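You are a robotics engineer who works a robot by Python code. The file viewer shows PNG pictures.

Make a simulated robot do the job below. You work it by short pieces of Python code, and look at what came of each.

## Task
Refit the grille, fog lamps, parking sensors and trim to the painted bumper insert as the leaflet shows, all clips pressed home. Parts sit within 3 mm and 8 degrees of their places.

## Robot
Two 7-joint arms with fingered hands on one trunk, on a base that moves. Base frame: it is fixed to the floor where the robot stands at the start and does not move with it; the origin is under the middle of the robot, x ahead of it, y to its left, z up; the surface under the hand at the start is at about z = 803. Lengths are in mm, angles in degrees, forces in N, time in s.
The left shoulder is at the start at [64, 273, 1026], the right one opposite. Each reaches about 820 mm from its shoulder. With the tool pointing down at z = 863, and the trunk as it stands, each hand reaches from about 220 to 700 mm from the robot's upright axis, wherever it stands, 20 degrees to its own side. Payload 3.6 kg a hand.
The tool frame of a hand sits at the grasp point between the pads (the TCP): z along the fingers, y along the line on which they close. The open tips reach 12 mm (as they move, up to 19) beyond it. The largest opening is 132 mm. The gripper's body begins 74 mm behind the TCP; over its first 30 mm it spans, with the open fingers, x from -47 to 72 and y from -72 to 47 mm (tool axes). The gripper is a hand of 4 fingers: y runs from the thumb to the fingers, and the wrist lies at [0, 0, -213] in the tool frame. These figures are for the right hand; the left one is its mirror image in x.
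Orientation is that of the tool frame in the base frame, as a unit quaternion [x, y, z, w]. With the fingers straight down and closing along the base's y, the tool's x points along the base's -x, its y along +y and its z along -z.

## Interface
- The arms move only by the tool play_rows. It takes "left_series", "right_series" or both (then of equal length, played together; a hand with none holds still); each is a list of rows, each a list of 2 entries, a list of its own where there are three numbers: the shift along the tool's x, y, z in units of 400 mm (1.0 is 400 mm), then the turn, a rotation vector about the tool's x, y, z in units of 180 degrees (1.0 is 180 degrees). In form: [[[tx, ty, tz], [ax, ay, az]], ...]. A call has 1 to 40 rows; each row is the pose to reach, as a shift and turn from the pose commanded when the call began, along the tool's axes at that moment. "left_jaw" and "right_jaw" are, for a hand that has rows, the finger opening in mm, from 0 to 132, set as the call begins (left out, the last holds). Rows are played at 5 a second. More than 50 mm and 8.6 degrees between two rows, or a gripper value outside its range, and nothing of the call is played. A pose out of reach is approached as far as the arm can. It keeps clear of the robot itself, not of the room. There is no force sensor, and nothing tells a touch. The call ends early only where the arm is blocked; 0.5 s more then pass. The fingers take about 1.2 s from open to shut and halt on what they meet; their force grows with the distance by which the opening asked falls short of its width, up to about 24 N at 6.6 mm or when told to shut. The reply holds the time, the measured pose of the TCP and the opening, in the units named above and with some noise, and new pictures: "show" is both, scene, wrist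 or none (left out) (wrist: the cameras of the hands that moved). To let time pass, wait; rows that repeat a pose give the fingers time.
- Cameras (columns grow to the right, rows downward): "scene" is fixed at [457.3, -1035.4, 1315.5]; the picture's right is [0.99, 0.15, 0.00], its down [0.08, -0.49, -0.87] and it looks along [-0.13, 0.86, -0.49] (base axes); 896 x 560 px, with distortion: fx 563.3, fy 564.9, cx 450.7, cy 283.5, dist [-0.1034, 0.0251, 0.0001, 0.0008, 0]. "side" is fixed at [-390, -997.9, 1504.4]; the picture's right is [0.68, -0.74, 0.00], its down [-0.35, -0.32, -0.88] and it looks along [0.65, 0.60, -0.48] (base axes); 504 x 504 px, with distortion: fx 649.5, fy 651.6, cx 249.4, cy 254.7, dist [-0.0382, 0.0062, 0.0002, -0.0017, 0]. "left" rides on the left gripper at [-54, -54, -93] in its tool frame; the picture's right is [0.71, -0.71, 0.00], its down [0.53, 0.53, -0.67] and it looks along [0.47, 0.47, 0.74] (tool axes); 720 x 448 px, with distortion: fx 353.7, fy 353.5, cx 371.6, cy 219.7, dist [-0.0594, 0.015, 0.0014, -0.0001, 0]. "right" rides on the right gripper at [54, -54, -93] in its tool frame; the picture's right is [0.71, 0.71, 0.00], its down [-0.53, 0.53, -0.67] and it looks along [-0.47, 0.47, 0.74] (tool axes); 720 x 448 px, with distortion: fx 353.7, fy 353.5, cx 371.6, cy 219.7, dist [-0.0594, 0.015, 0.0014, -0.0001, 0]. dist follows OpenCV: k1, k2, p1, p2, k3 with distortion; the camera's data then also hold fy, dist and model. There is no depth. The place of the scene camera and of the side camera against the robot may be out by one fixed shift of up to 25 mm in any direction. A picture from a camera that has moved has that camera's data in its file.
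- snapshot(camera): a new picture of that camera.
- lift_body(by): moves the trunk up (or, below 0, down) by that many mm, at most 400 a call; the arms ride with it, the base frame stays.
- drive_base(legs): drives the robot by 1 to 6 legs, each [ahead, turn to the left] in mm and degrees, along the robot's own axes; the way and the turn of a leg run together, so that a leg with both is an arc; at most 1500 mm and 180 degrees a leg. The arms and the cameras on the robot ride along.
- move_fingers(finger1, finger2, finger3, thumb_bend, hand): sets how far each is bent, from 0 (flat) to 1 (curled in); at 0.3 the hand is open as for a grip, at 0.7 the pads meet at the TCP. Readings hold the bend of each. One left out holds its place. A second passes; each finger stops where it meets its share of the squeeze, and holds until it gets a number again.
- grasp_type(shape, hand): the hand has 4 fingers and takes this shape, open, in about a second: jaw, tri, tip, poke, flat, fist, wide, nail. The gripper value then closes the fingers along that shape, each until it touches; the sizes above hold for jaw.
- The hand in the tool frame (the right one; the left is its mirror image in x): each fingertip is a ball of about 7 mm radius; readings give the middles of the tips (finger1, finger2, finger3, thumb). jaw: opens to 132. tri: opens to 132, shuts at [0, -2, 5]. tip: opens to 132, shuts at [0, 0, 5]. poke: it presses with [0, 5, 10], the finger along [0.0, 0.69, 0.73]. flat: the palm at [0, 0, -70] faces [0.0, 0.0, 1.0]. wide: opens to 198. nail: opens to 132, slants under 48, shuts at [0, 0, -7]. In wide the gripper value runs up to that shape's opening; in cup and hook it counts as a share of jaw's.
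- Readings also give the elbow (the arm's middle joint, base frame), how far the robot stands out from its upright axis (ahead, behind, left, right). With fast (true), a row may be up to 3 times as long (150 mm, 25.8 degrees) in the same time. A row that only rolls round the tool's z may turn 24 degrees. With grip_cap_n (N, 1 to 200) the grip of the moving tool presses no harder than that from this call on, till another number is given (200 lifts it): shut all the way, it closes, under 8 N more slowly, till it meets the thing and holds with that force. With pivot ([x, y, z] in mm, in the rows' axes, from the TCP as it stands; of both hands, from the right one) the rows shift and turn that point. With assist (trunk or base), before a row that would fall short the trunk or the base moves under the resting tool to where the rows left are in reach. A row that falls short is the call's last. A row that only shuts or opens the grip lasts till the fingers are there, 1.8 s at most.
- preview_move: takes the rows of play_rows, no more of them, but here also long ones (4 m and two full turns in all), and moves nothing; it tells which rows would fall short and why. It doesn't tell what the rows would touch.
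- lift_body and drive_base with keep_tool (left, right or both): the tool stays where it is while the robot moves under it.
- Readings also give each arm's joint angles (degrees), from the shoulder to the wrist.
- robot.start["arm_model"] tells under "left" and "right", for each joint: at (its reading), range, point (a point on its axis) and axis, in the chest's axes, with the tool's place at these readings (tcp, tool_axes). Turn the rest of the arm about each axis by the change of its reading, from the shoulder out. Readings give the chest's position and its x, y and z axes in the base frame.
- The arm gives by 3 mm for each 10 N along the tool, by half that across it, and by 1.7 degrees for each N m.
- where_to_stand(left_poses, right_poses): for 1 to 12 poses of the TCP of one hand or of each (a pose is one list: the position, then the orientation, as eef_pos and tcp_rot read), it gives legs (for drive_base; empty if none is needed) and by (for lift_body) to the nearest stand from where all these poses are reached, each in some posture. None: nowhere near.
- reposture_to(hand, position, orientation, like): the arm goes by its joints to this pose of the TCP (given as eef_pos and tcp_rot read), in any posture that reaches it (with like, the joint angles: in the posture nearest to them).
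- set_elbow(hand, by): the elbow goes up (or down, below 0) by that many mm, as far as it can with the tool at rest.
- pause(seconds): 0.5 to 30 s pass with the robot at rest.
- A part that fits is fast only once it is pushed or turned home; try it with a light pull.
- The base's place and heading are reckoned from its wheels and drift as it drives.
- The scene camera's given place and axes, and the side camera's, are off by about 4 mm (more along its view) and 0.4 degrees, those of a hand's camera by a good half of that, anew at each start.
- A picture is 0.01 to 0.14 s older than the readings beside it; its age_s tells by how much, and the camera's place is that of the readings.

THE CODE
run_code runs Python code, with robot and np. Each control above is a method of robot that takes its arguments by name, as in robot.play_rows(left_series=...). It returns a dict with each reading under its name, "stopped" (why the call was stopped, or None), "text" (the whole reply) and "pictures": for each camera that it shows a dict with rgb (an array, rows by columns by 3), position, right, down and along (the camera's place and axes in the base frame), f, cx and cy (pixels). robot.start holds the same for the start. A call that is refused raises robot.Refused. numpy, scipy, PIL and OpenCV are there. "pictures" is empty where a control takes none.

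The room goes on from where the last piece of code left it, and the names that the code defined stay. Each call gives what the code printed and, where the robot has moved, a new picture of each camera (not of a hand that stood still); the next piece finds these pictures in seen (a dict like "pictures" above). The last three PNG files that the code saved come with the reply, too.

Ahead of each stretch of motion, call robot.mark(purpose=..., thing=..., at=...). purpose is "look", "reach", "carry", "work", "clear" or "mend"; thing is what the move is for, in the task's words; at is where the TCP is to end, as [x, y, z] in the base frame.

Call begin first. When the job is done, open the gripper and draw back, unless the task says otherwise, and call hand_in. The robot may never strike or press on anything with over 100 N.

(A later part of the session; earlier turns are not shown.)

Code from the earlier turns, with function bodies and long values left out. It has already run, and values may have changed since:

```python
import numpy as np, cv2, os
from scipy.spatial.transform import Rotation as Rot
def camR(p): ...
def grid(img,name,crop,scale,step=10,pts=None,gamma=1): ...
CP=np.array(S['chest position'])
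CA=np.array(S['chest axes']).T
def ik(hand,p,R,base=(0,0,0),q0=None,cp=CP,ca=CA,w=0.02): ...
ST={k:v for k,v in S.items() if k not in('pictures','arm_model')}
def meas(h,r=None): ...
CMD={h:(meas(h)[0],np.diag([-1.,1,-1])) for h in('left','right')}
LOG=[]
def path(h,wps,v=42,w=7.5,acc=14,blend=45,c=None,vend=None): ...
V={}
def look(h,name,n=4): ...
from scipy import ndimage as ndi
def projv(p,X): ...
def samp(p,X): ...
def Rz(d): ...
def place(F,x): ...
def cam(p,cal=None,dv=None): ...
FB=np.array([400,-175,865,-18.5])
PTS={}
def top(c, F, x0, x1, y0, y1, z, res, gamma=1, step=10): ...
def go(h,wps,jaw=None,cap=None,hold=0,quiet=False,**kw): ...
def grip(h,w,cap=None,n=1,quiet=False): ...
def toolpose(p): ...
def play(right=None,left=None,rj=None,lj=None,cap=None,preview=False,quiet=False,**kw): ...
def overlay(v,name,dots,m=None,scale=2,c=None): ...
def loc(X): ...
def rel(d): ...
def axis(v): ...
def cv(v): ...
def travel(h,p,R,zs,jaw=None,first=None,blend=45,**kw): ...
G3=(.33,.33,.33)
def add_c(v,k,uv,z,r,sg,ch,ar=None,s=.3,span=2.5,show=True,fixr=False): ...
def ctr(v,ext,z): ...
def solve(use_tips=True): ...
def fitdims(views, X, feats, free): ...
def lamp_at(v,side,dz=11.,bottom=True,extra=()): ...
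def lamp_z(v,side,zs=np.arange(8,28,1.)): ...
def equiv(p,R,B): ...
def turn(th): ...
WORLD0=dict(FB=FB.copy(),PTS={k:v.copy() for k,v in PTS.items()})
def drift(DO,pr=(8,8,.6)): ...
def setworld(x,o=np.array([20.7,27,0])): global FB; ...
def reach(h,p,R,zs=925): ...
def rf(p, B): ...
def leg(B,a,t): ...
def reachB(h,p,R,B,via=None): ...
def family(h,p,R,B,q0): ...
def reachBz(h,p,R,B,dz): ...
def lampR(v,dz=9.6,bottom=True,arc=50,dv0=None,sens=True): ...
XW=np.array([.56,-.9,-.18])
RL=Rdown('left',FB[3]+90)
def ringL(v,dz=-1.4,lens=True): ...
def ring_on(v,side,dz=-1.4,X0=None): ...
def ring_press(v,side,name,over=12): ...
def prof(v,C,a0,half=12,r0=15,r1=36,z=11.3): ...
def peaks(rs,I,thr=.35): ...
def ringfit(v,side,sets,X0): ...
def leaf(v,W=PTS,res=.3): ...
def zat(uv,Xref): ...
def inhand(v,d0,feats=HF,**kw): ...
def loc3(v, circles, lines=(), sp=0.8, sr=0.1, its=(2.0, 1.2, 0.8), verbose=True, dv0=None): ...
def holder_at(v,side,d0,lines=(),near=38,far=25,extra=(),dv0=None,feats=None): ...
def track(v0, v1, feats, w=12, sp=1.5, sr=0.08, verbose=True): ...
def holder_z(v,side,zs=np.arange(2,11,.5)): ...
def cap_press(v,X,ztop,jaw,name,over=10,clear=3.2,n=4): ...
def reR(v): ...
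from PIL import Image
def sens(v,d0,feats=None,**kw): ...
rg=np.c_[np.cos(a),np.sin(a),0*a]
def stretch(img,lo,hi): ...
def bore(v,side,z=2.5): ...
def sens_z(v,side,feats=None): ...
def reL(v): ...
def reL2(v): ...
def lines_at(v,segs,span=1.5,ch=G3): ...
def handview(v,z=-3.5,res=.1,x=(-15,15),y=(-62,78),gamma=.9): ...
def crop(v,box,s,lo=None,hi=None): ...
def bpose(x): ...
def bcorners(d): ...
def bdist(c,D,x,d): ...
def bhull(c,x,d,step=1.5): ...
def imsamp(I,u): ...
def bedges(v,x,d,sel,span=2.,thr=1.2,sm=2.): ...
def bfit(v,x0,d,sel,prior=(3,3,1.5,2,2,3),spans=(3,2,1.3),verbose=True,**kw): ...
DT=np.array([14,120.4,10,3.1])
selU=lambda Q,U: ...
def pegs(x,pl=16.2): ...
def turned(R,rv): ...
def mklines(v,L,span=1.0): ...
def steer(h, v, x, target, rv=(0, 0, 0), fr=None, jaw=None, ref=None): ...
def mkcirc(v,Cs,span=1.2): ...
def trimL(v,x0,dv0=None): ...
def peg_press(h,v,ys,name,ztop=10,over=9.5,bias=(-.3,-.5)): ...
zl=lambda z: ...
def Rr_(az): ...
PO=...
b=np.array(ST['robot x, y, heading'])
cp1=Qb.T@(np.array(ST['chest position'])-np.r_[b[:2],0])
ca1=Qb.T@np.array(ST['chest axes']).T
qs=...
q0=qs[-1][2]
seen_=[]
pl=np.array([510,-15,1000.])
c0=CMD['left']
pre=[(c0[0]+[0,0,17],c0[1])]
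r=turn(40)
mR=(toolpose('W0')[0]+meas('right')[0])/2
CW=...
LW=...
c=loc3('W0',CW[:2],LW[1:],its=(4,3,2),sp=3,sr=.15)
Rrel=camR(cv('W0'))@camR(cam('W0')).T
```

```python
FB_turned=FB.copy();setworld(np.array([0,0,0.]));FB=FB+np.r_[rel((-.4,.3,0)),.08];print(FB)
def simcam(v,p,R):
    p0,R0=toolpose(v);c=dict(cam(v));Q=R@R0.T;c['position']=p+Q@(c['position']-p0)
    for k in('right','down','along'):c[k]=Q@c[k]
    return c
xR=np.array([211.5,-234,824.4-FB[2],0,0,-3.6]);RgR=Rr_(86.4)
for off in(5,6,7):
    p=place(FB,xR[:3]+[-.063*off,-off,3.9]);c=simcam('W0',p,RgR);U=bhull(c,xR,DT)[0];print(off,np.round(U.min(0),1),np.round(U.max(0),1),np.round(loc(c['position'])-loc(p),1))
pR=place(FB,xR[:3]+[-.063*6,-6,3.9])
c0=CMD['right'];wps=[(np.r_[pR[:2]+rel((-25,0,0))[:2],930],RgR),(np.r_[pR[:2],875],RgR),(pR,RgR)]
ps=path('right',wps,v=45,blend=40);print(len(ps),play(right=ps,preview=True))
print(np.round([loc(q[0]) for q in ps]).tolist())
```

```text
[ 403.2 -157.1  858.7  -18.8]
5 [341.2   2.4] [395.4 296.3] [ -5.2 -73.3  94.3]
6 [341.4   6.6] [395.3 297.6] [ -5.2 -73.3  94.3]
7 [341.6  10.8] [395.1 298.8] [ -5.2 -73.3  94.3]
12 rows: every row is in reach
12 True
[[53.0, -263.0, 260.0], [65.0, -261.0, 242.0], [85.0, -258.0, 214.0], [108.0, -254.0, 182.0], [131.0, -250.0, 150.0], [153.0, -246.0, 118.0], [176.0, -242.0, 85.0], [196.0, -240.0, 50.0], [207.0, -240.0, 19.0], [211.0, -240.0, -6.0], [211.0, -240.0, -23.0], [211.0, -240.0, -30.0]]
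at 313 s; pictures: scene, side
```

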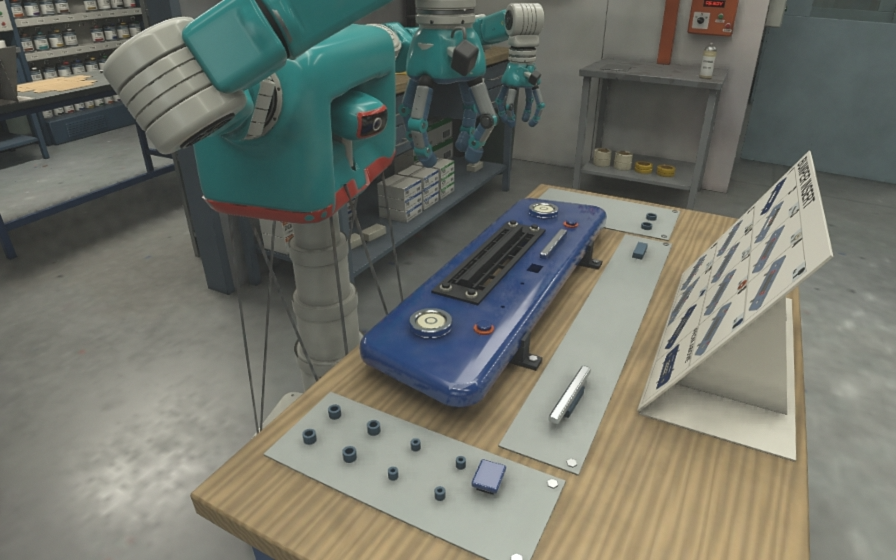

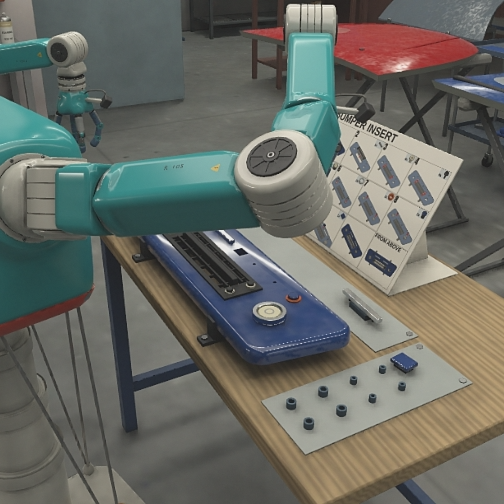

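```python
pR=place(FB,xR[:3]+[-.063*6.5,-6.5,3.9])
robot.mark(purpose='reach',thing='right trim strip',at=pR.tolist())
p=pR+[0,0,2.5]-[.3,.8,.5]
go('right',[(np.r_[p[:2]+rel((-25,0,0))[:2],935],RgR),(np.r_[p[:2],885],RgR),(p,RgR)],v=42,acc=12,blend=40,jaw=38)
look('right','W1',n=20);a=loc(axis('W1'));print(a,loc(V['W1']['pose'][0]),ST['right_fingertips'])
x=bfit('W1',xR,DT,selU,prior=(3,3,1.5,.1,.3,2),spans=(8,5,3,2,1.3));print('in hand',np.round(x-np.r_[a,0,0,0],2))
im1=grid(stretch(V['W1']['rgb'],40,220),'a.png',(318,0,426,120),7,pts=bfit.U);im2=grid(stretch(V['W1']['rgb'],40,220),'a.png',(318,195,426,315),7,pts=bfit.U)
Image.fromarray(np.hstack([im1,im2])).save('a.png')
```

```text
right: t=315.7 pos [ 528.1 -453.5  829.5] err [ 2.7  0.1 -0.8] rot err [0.07, -0.34, -0.04] w 38.7 q [64.0, 58.0, -65.0, 67.0, -95.0, 80.0, 83.0]
[ 211.8 -240.7  -29.2] [ 213.6 -240.4  -29.2] [[26.2, -0.5, 4.9], [-0.4, 25.5, 5.3], [-26.0, -0.7, 5.9], [0.1, -26.8, 4.9]]
W1 [213.06, -231.91, -46.08, 10.04, 0.1, -4.25] n 180 mad 0.035 sd [0.05, 0.07, 0.33, 0.35, 0.66, 0.07]
in hand [  1.2   8.8 -16.9  10.    0.1  -4.2]
at 316 s; pictures: scene, right, side, a.png
```

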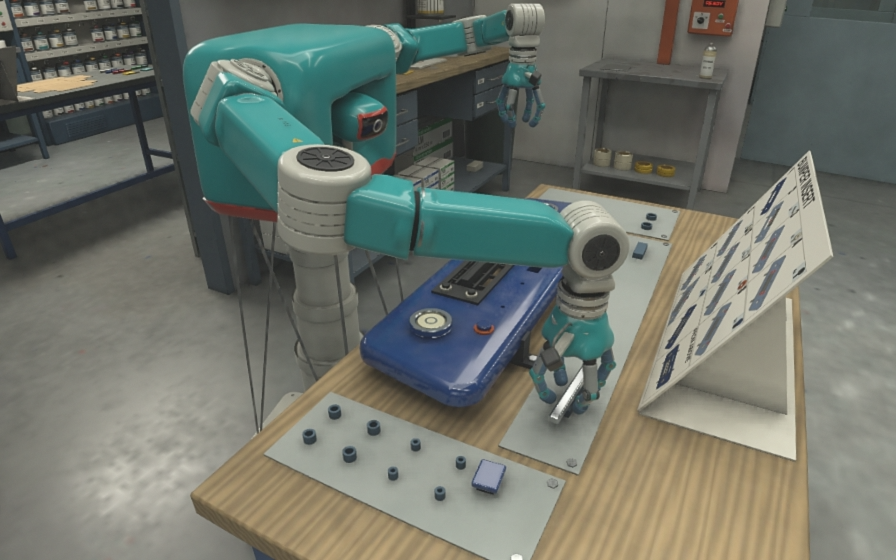

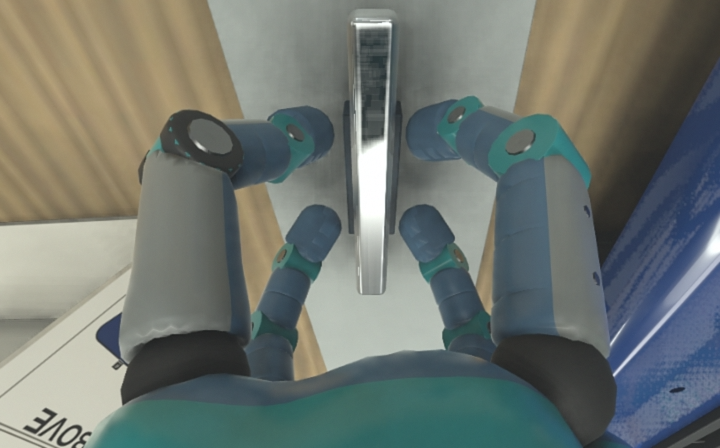

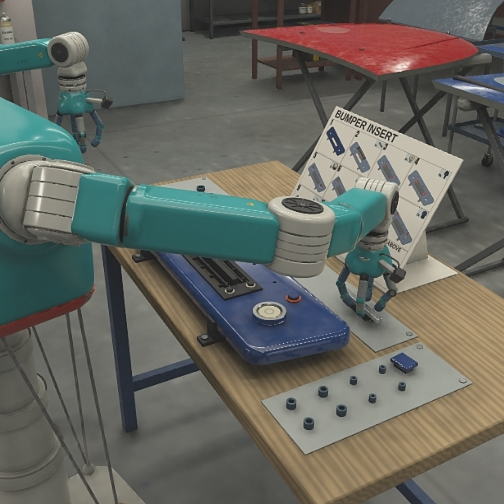

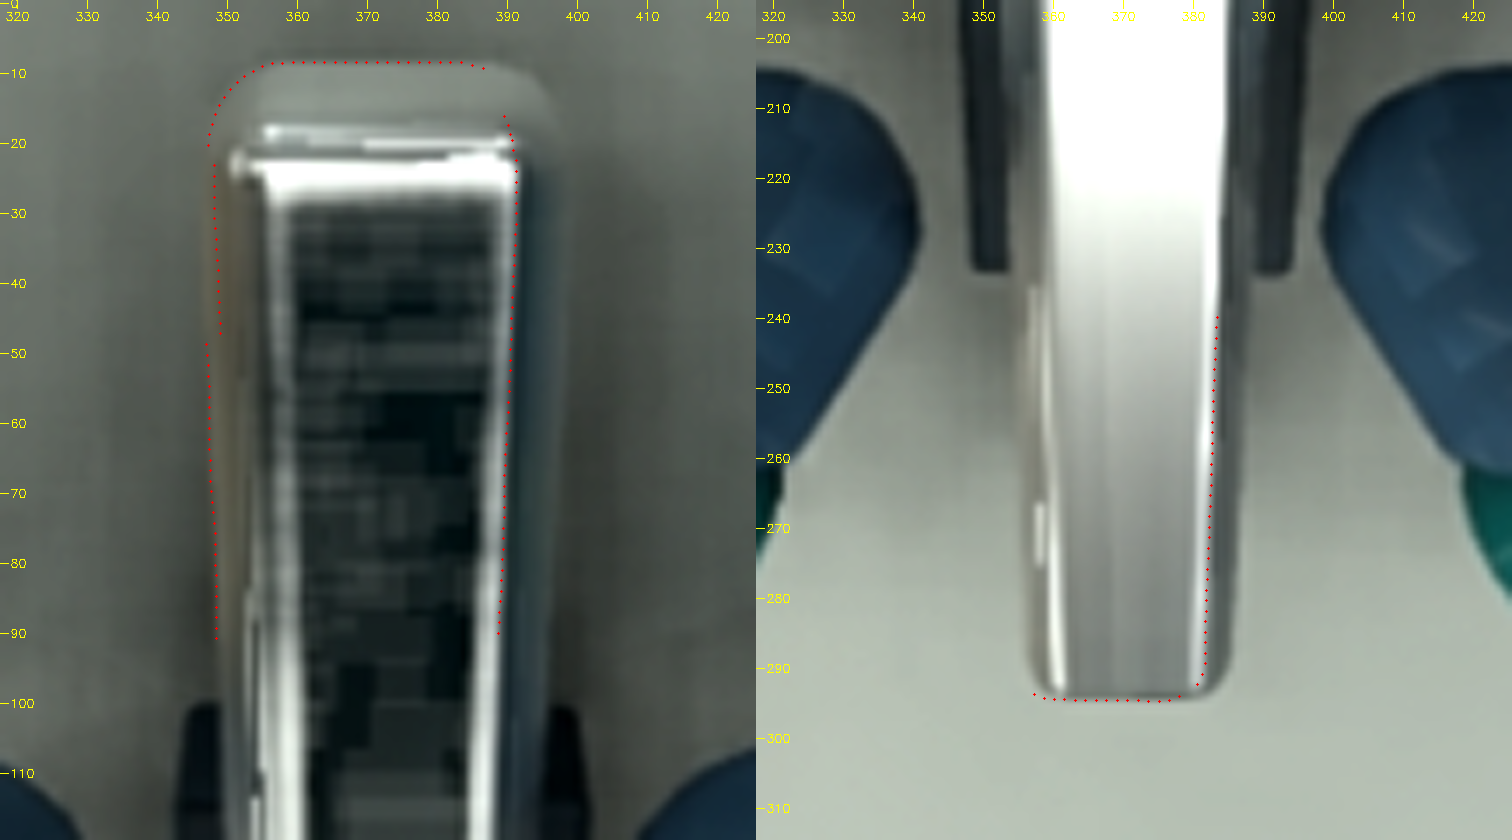

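```python
x=bfit('W1',np.array([211.4,-234,-34.6,0,0,-3.8]),DT,selU,prior=(3,3,1.5,.1,.3,2),spans=(2.5,2,1.3));print('in hand',np.round(x-np.r_[a,0,0,0],2))
im1=grid(stretch(V['W1']['rgb'],40,220),'a.png',(318,0,426,120),7,pts=bfit.U);im2=grid(stretch(V['W1']['rgb'],40,220),'a.png',(318,195,426,315),7,pts=bfit.U)
Image.fromarray(np.hstack([im1,im2])).save('a.png')
F=np.r_[place(FB,x[:3]),FB[3]+x[5]];Image.fromarray(top(cv('W1'),F,-25,25,-66,66,0,.1)).save('b.png')
print(np.round(np.degrees(Rot.from_matrix(toolpose('W1')[1]@RgR.T).as_rotvec()),2))
```

```text
W1 [211.45, -233.95, -34.28, -0.5, -0.06, -3.97] n 227 mad 0.038 sd [0.04, 0.07, 0.23, 0.18, 0.55, 0.03]
in hand [-0.4  6.7 -5.1 -0.5 -0.1 -4. ]
[ 0.3 -0.4  0. ]
at 316 s; pictures: a.png, b.png
```

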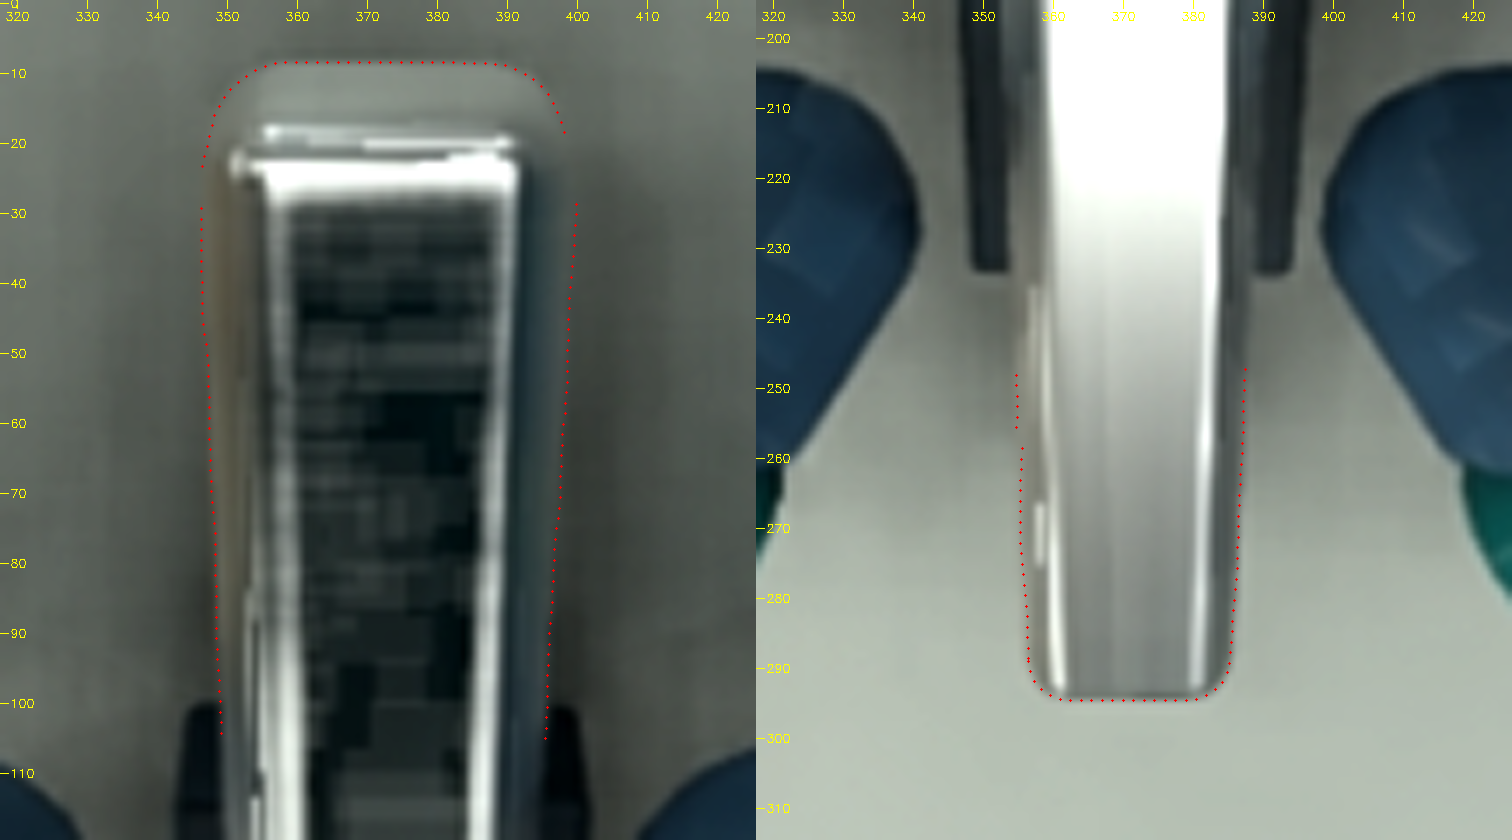

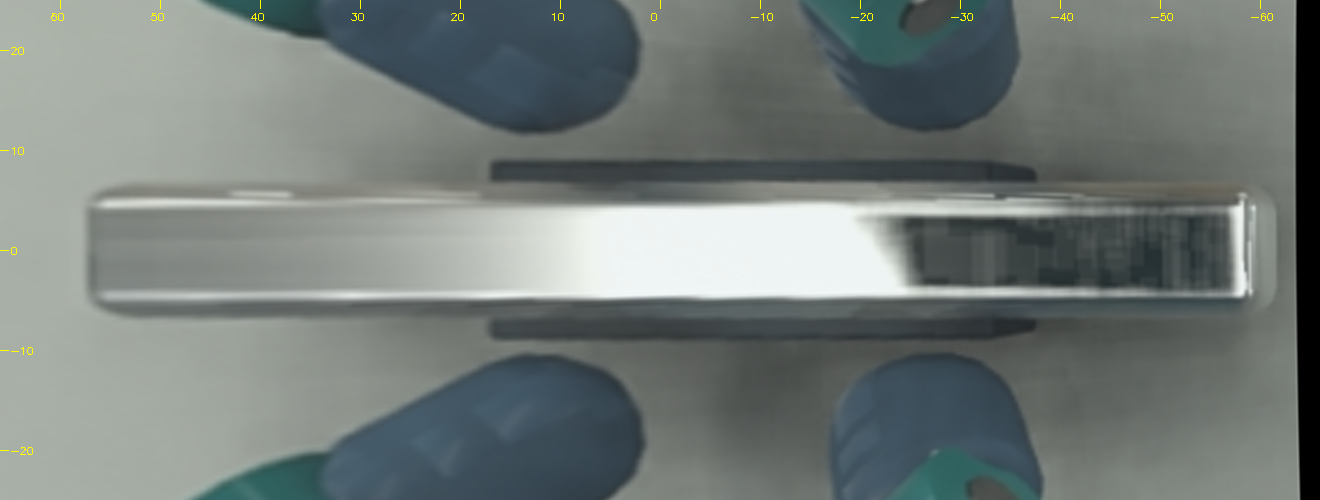

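```python
p0,R0=CMD['right'];play(right=[(p0+rel((-.6,0,-.8)),turned(R0,(0,0,-.3)))],quiet=True)
grip('right',0,cap=4)
look('right','W2',n=12);a=loc(axis('W2'));print(a,ST['right_fingertips'])
def coarse(v,x0,d,sel,dx=np.arange(-2.5,2.6,.25),dyaw=np.arange(-3,3.1,.25)):
    # finds the strip's middle line from the symmetry of its two bright side lines
    c=cv(v);out=[]
    for y0,y1 in((-54,-40),(36,52)):
        P,R=bpose(x0);xs=np.arange(-14,14.01,.1);G=np.stack(np.meshgrid(xs,np.linspace(y0,y1,8),indexing='ij'),-1);X=P+np.concatenate([G,0*G[...,:1]],-1)@R.T
        I=samp(c,X).mean((1,2));g=abs(ndi.gaussian_filter1d(I,2,order=1));sc=[(g[140+k-80:140+k+81]*g[140+k-80:140+k+81][::-1]).sum() for k in range(-45,46)];out.append((np.argmax(sc)-45)*.1)
    x=np.array(x0,float);sl=(out[1]-out[0])/91;x[0]+=out[0]+47*sl;x[5]-=np.degrees(sl);return x
x2=bfit('W2',coarse('W2',np.r_[a+[.3,6.7,-4.4],0,0,-3.9],DT,selU),DT,selU,prior=(3,3,1.5,1,2,2),spans=(2.5,2,1.3));print('in hand',np.round(x2-np.r_[a,0,0,0],2))
if ST['right_width']<21:
    robot.mark(purpose='carry',thing='right trim strip',at=place(FB,(74,-105,16)).tolist())
    c0=CMD['right'];play(right=[(c0[0]+[0,0,dz],c0[1]) for dz in(2,6,13)])
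    look('right','W3',n=20);a3=loc(axis('W3'));print(a3,ST['right_fingertips'])
    x3=bfit('W3',coarse('W3',x2+np.r_[a3-a,0,0,0],DT,selU),DT,selU,prior=(3,3,1.5,2,2,2),spans=(2.5,2,1.3));print('in hand',np.round(x3-np.r_[a3,0,0,0],2))
    im1=grid(stretch(V['W3']['rgb'],40,220),'a.png',(318,0,426,120),7,pts=bfit.U);im2=grid(stretch(V['W3']['rgb'],40,220),'a.png',(318,195,426,315),7,pts=bfit.U)
    Image.fromarray(np.hstack([im1,im2])).save('a.png')
```

```text
right: t=317.7 pos [ 527.1 -453.1  829.4] err [ 2.2  0.3 -0.1] rot err [0.16, -0.2, -0.33] w 22.2 q [64.0, 58.0, -65.0, 67.0, -95.0, 80.0, 84.0]
[ 211.9 -240.5  -30.8] [[16.6, 0.2, 5.3], [0.2, 16.3, 4.8], [-17.4, 0.1, 4.6], [0.5, -16.5, 4.5]]
W2 [209.93, -233.76, -35.72, 1.23, 0.72, -6.65] n 146 mad 0.138 sd [0.1, 0.14, 0.53, 0.45, 1.36, 0.06]
in hand [-1.9  6.7 -4.9  1.2  0.7 -6.7]
at 318 s; pictures: scene, right, side
```

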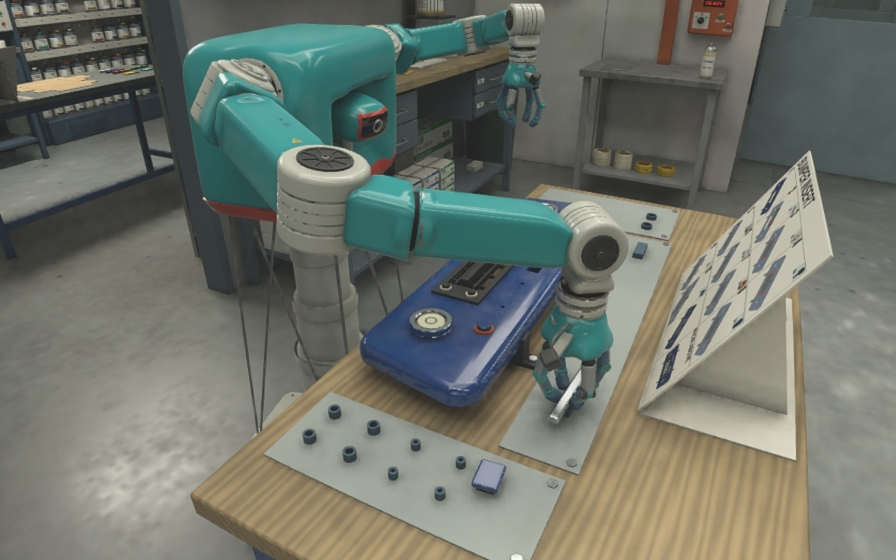

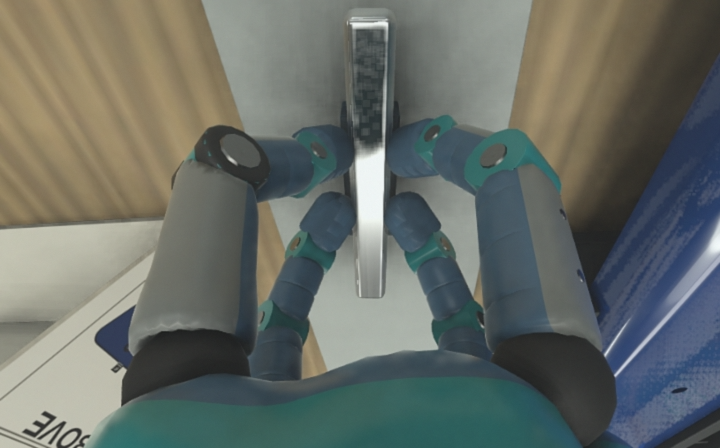

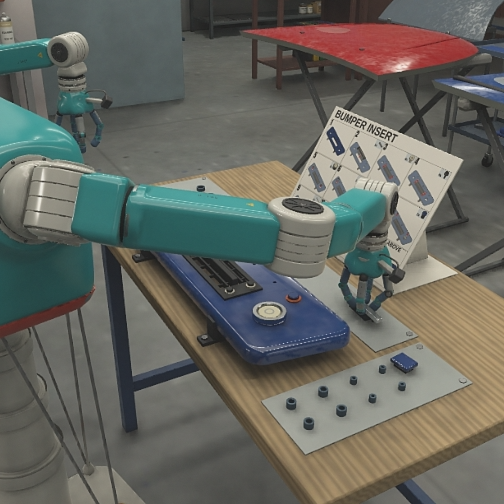

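```python
def multi(v,x0,d,sel,prior,dxs=(-1,0,1),dys=(-1.2,0,1.2),dps=(0,),**kw):
    best=None
    for dx in dxs:
        for dy in dys:
            for dp in dps:
                try: x=bfit(v,x0+[dx,0,0,dp,0,dy],d,sel,prior=prior,spans=(2.5,1.8,1.3),verbose=False,**kw)
                except Exception as e: continue
                sc=(abs(bfit.r)<.08).sum()-.3*(((x-x0)/np.array(prior))**2).sum()*10
                if best is None or sc>best[0]: best=(sc,x)
    return bfit(v,best[1],d,sel,prior=prior,spans=(1.5,1.3),**kw)
x2=multi('W2',np.r_[a+[.3,6.7,-4.0],0,0,-3.9],DT,selU,(3,3,1.5,2,2,2));print('in hand',np.round(x2-np.r_[a,0,0,0],2))
robot.mark(purpose='carry',thing='right trim strip',at=place(FB,(74,-105,16)).tolist())
c0=CMD['right'];play(right=[(c0[0]+[0,0,dz],c0[1]) for dz in(2,6,13)])
look('right','W3',n=20);a3=loc(axis('W3'));print(a3,ST['right_fingertips'])
x3=multi('W3',x2+np.r_[a3-a,0,0,0],DT,selU,(3,3,1.5,2,2,2),dps=(-1.5,0,1.5),dxs=(0,),dys=(-.7,0,.7));print('in hand',np.round(x3-np.r_[a3,0,0,0],2))
def show2(v,U):
    im1=grid(stretch(V[v]['rgb'],30,220),'a.png',(318,0,426,120),7,pts=U);im2=grid(stretch(V[v]['rgb'],30,220),'a.png',(318,205,426,325),7,pts=U)
    Image.fromarray(np.hstack([im1,im2])).save('a.png')
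show2('W3',bfit.U)
```

```text
W2 [212.19, -234.29, -34.27, -0.01, 0.72, -4.1] n 228 mad 0.034 sd [0.07, 0.07, 0.19, 0.16, 1.16, 0.03]
in hand [ 0.3  6.2 -3.5 -0.   0.7 -4.1]
right: t=318.8 pos [ 526.6 -452.6  840.9] err [ 1.7  0.8 -1.6] rot err [0.18, -0.32, -0.19] w 22.1 q [65.0, 59.0, -65.0, 68.0, -95.0, 82.0, 84.0]
[ 212.4 -239.9  -17.4] [[16.6, 0.2, 5.3], [0.2, 16.3, 4.8], [-17.4, 0.1, 4.6], [0.5, -16.5, 4.5]]
W3 [212.63, -233.51, -21.82, 1.06, -0.38, -4.15] n 211 mad 0.035 sd [0.07, 0.07, 0.29, 0.24, 1.0, 0.03]
in hand [ 0.2  6.4 -4.5  1.1 -0.4 -4.2]
at 319 s; pictures: scene, right, side, a.png
```

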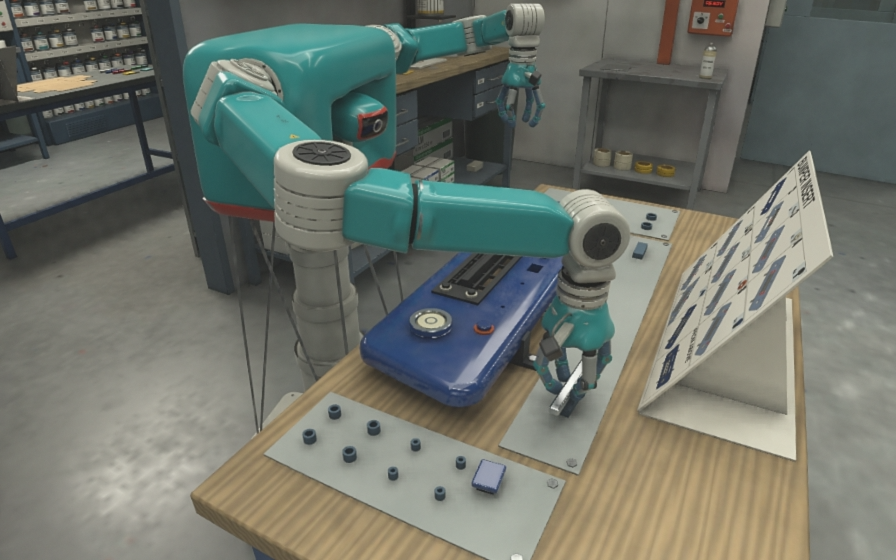

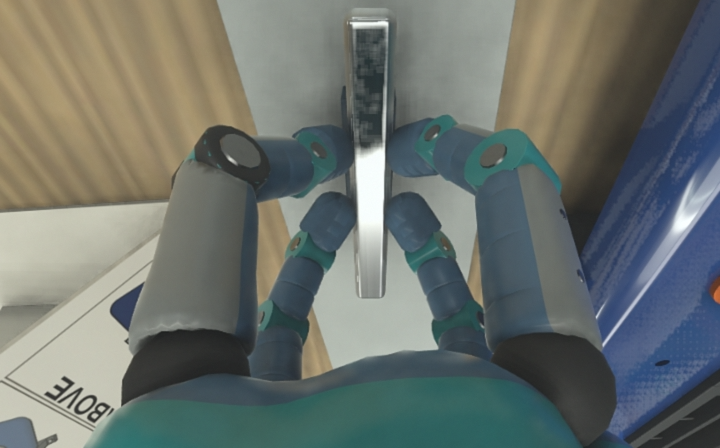

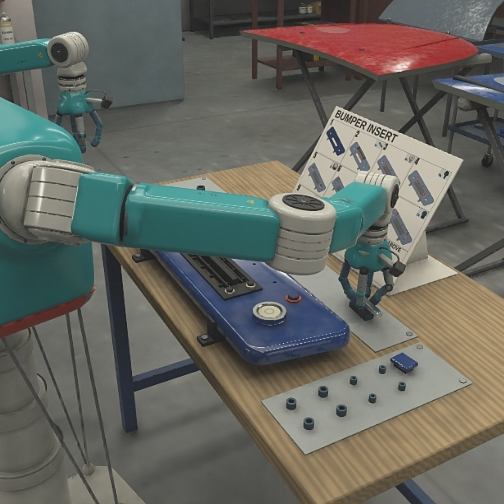

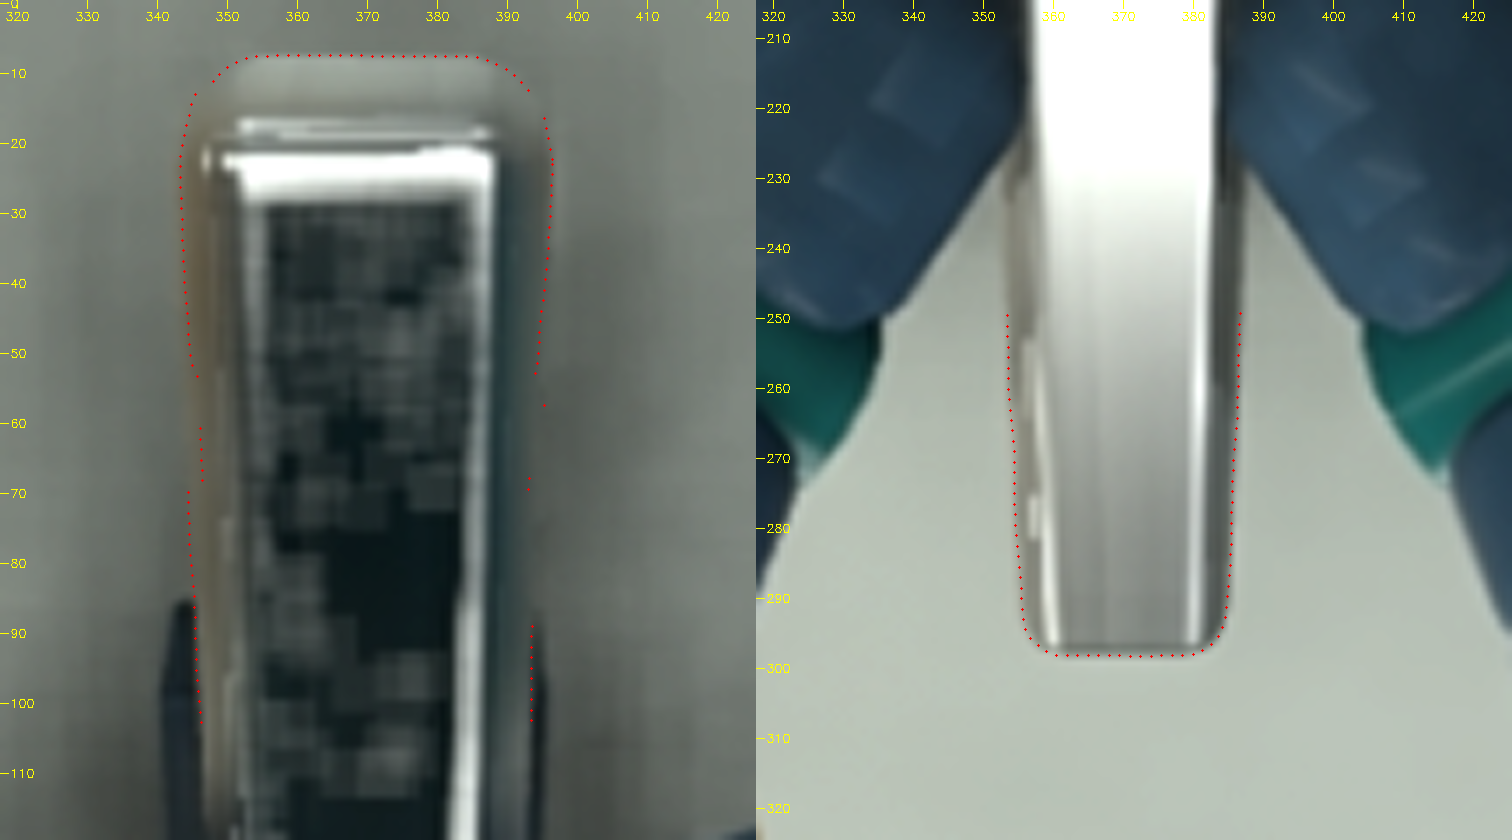

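```python
xh3=x3-np.r_[a3,0,0,0];rv=np.array([0,0,4.15]);RT2=turned(CMD['right'][1],rv)
pg=pegs(xh3)@Rot.from_rotvec(np.radians(rv)).as_matrix().T;print(pg.mean(0))
aR=np.r_[np.array([74.05,-98.15])-pg.mean(0)[:2],0]
p=place(FB,aR+[15,0,34])
travel('right',p-[1.5,.5,-.3],RT2,899,blend=25,v=34)
look('right','W4',n=24);c=cam('W4');print(loc(toolpose('W4')[0]),loc(V['W4']['pose'][0]),ST['right_fingertips'])
gl=np.array([(39.8,y,4.8) for y in np.arange(-152,20,4.)]);tw=np.array([(74+sx*10.4,sy*14.2,0) for sx in(-1,1) for sy in(-1,1)])
overlay('W4','b.png',place(FB,np.r_[(74.05,-58,0)+3.3*rg[::4],(74.05,-138.3,0)+3.3*rg[::4],tw,(22.1,-138.2,13.7)+6*rg[::3],(-22.1,-138.2,13.7)+6*rg[::3],gl]))
```

```text
[ -0.2   6.7 -20.6]
right: t=321.2 pos [ 453.4 -285.8  893.9] err [ 1.  -0.2  0.9] rot err [0.05, -0.22, -0.25] w 22.3 q [69.0, 57.0, -64.0, 103.0, -96.0, 89.0, 116.0]
[  89.4 -105.2   34.2] [  88.9 -105.7   35.2] [[16.6, 0.2, 5.3], [0.2, 16.3, 4.8], [-17.4, 0.1, 4.6], [0.5, -16.5, 4.5]]
at 321 s; pictures: scene, right, side, b.png
```

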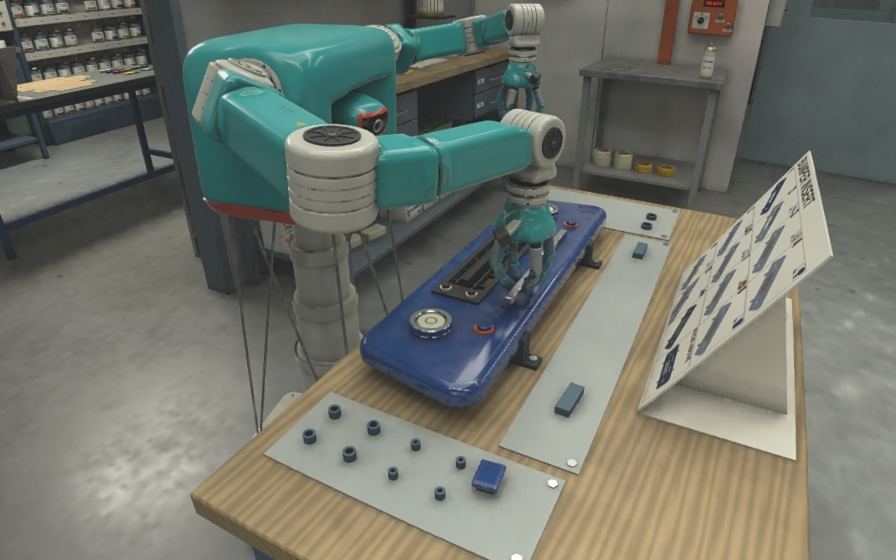

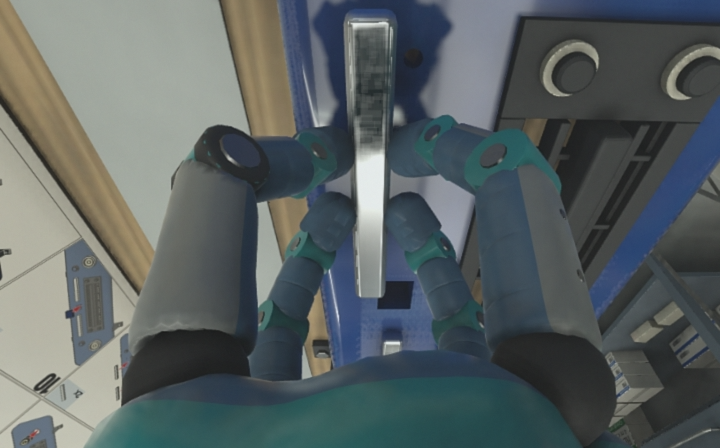

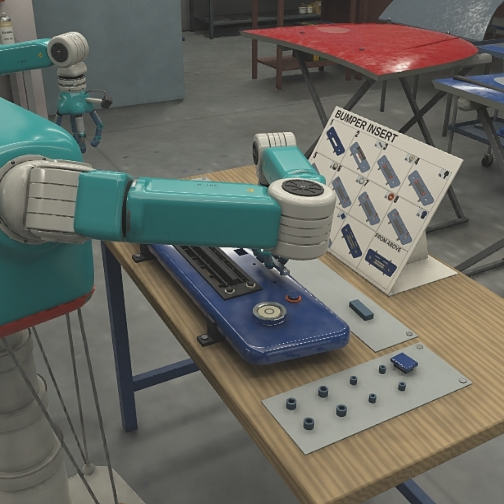

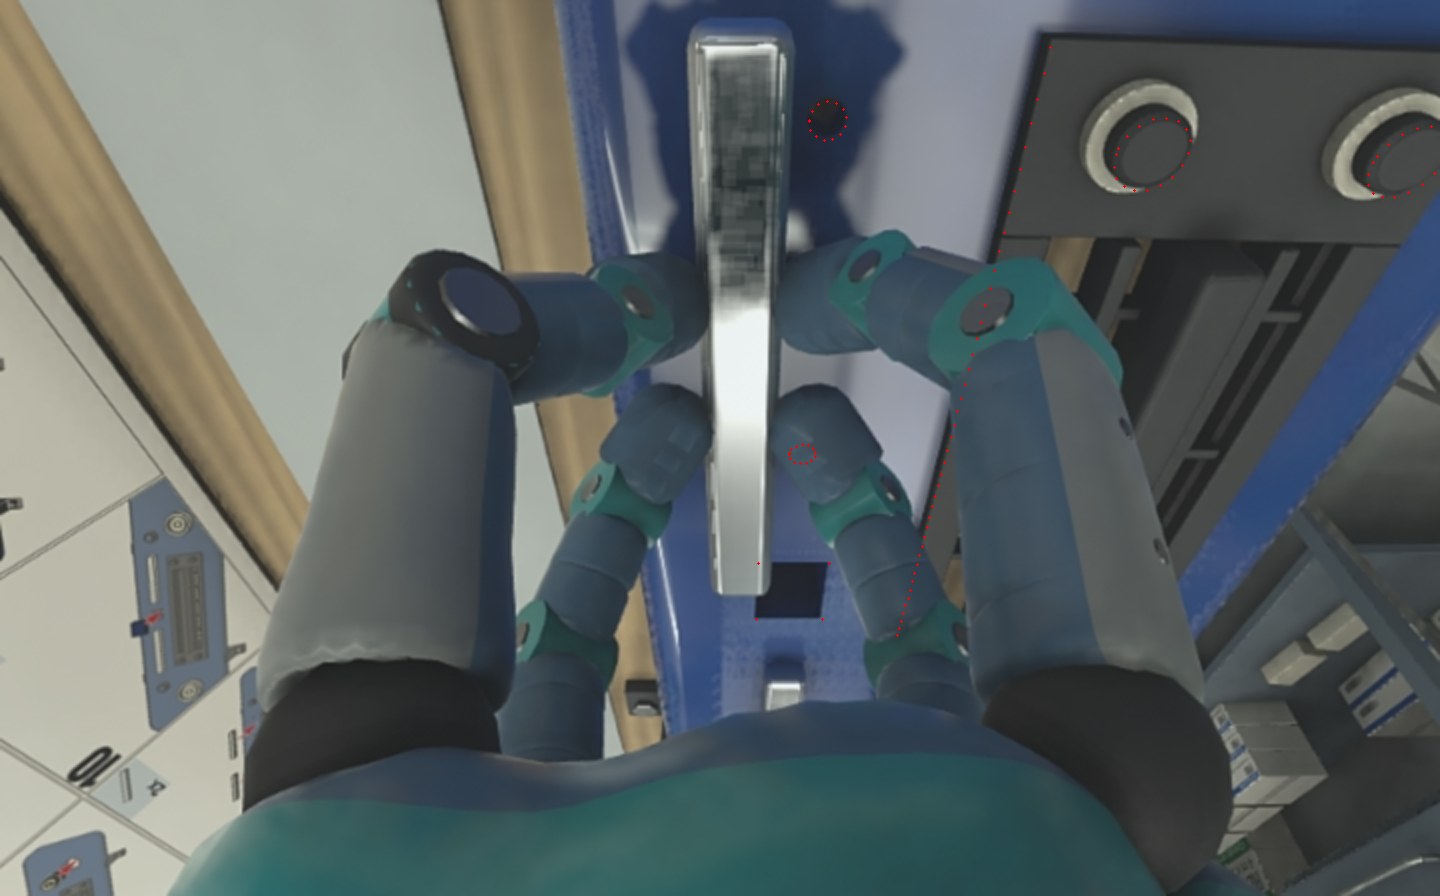

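```python
B_=(0,0,1)
TW=[((63.6,-11,0),(63.6,11,0),(-1,0,0),1,B_),((66,14.2,0),(82,14.2,0),(0,1,0),1,B_),((66,-14.2,0),(77,-14.2,0),(0,-1,0),1,B_),((84.4,5,0),(84.4,12,0),(1,0,0),1,B_)]
GR0=[((39.85,-149,4.8),(39.85,-121,4.8),(1,0,0),-1,G3),((-25,-151.86,4.8),(35,-151.86,4.8),(0,-1,0),-1,G3),((-39.85,-112,4.8),(-39.85,-30,4.8),(-1,0,0),1,(-.5,0,1)),((39.85,-66,4.8),(39.85,-40,4.8),(1,0,0),-1,G3),((-30.4,-112,4.8),(-30.4,-65,4.8),(1,0,0),-1,G3),((22.5,-118.2,4.8),(29,-118.2,4.8),(0,1,0),0,(1,0,-.5))]
loc3('W4',[((74.05,-138.3,0),3.3,1,B_,None)],TW+GR0[:3],its=(2,1.5,1),sp=1.5,sr=.2);a=loc(axis('W4'));print(a);U=loc3.U
GR1=mklines('W4',GR0);mklines('W4',TW)
RC=mkcirc('W4',[((22.1,-138.2,8.7),8.7,-1,G3,(95,265)),((22.1,-138.2,8.7),6.2,1,G3,(-60,60))])
x=multi('W4',np.r_[a+Rot.from_rotvec(np.radians(rv)).apply(xh3[:3]),xh3[3:]+rv],DT,selU,(3,3,1.5,2,2,2),dps=(-2,-1,0),dxs=(0,),dys=(-.5,0,.5));print('in hand',np.round(x-np.r_[a,0,0,0],2),'pegs',np.round(pegs(x),2).tolist())
grid(V['W4']['rgb'],'a.png',(320,0,720,350),3,pts=np.r_[bfit.U[::2],U],gamma=.7)
```

```text
W4 dv [-0.26, 0.49, -0.46] [-0.17, 0.05, -0.06] [(60, 0.07, 0.06), (4, -0.11, 0.03), (4, 0.06, 0.02), (4, 0.15, 0.01), (4, -0.02, 0.01), (4, 0.02, 0.0), (4, 0.57, 0.0), (4, 0.05, 0.01)]
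[  89.1 -104.4   34. ]
[39.8, -149.0, 4.8] [1.0, 0.0, 0.0] [0.03, 0.02]
[-25.0, -151.9, 4.8] [0.0, -1.0, 0.0] [0.57, 0.56]
[-39.8, -112.0, 4.8] [-1.0, 0.0, 0.0] [0.05, 0.04]
[39.8, -66.0, 4.8] [1.0, 0.0, 0.0] [-0.03, -0.04]
[-30.4, -112.0, 4.8] [1.0, 0.0, 0.0] [0.38, 0.29]
[22.5, -118.2, 4.8] [0.0, 1.0, 0.0] [-0.32, -0.3]
[63.6, -11.0, 0.0] [-1.0, 0.0, 0.0] [-0.13, -0.06]
[66.0, 14.2, 0.0] [0.0, 1.0, 0.0] [0.05, 0.08]
[66.0, -14.2, 0.0] [0.0, -1.0, 0.0] [0.16, 0.13]
[84.4, 5.0, 0.0] [1.0, 0.0, 0.0] [-0.03, 0.24]
[21.77, -138.08, 8.7] 9.03 0.047
[21.75, -138.07, 8.7] 6.2 0.04
W4 [88.93, -98.06, 30.28, -0.43, 1.04, -0.01] n 237 mad 0.024 sd [0.07, 0.06, 0.18, 0.15, 1.02, 0.03]
in hand [-0.2  6.4 -3.7 -0.4  1.  -0. ] pegs [[88.63, -138.33, 14.39], [88.64, -58.04, 13.78]]
at 321 s; pictures: a.png
```

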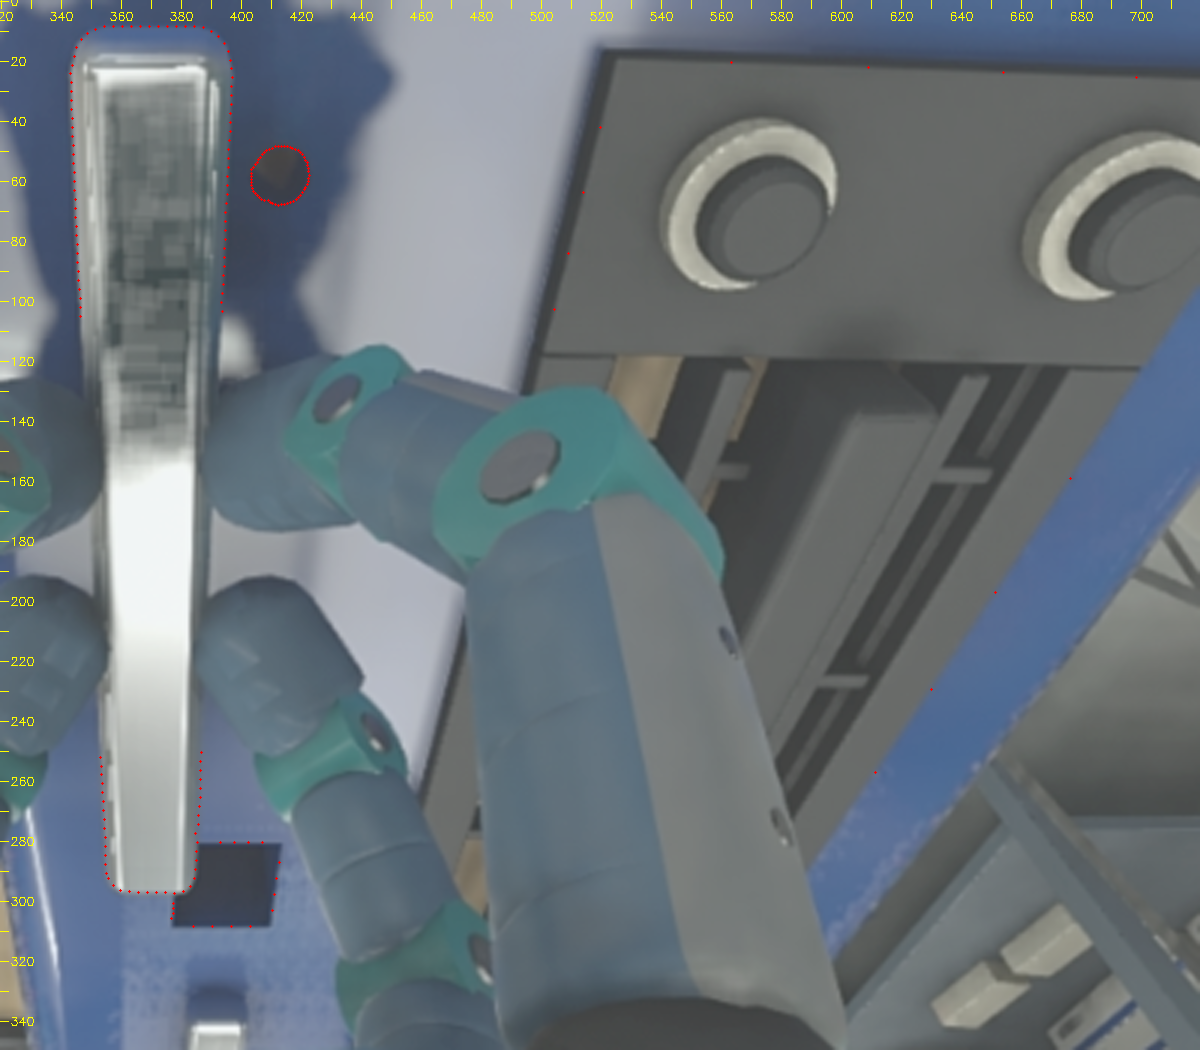

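```python
xh=x-np.r_[a,0,0,0]
steer('right','W4',x,(73.95,-98.15,2.3),rv=(.8,0,0),fr=[(.3,.15),(.75,.45),(1,.75),(1,1)])
look('right','W5',n=24)
TWs=[((63.6,2,0),(63.6,12,0),(-1,0,0),1,B_),((66,14.2,0),(82,14.2,0),(0,1,0),1,B_),((84.4,2,0),(84.4,12,0),(1,0,0),1,B_)]
def trimR(v,x0,fit=True):
    loc3(v,RC,GR1[:3],its=(3,2,1.5),sp=2,sr=.15,verbose=False,dv0=np.r_[0,0,0,V['W4']['dv'][3:]]);loc3(v,RC,GR1[:3]+GR1[4:]+TWs,its=(1.2,1.),sp=2,sr=.2,dv0=V[v]['dv']);a=loc(axis(v));U=loc3.U
    x=multi(v,np.r_[a+x0[:3],x0[3:]],DT,selU,(3,3,1,2,2,3),dps=(-1,0),dxs=(0,),dys=(-.4,.4));pg=pegs(x)
    print('axis',np.round(a,2).tolist(),'in hand',np.round(x-np.r_[a,0,0,0],2).tolist(),'\npeg tips off',np.round(pg-[[74.05,-138.3,0],[74.05,-58,0]],2).tolist())
    grid(V[v]['rgb'],'a.png',(320,0,720,350),3,pts=np.r_[bfit.U[::2],U],gamma=.7);return x
x=trimR('W5',xh+[0,0,0,.8,0,0])
```

```text
move [-14.68, -0.24, -11.87]
right: t=322.4 pos [ 440.6 -281.   881.3] err [2.2 0.1 0.2] rot err [-0.04, -0.28, -0.14] w 22.3 q [67.0, 58.0, -64.0, 106.0, -97.0, 88.0, 119.0]
W5 dv [1.16, 1.3, -0.59] [-0.02, 0.06, -0.1] [(22, -0.03, 0.05), (20, 0.0, 0.06), (4, -0.06, 0.02), (4, 0.03, 0.0), (4, -0.04, 0.01), (4, -0.08, 0.01), (4, -0.83, 0.04), (4, 0.01, 0.07), (4, 0.01, 0.03), (4, 0.08, 0.08)]
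W5 [74.79, -98.11, 18.19, 0.33, 0.08, 0.03] n 220 mad 0.02 sd [0.07, 0.06, 0.17, 0.15, 0.91, 0.04]
axis [74.97, -104.57, 21.92] in hand [-0.18, 6.46, -3.74, 0.33, 0.08, 0.03] 
peg tips off [[0.74, 0.14, 1.76], [0.7, 0.13, 2.22]]
at 322 s; pictures: scene, right, side, a.png
```

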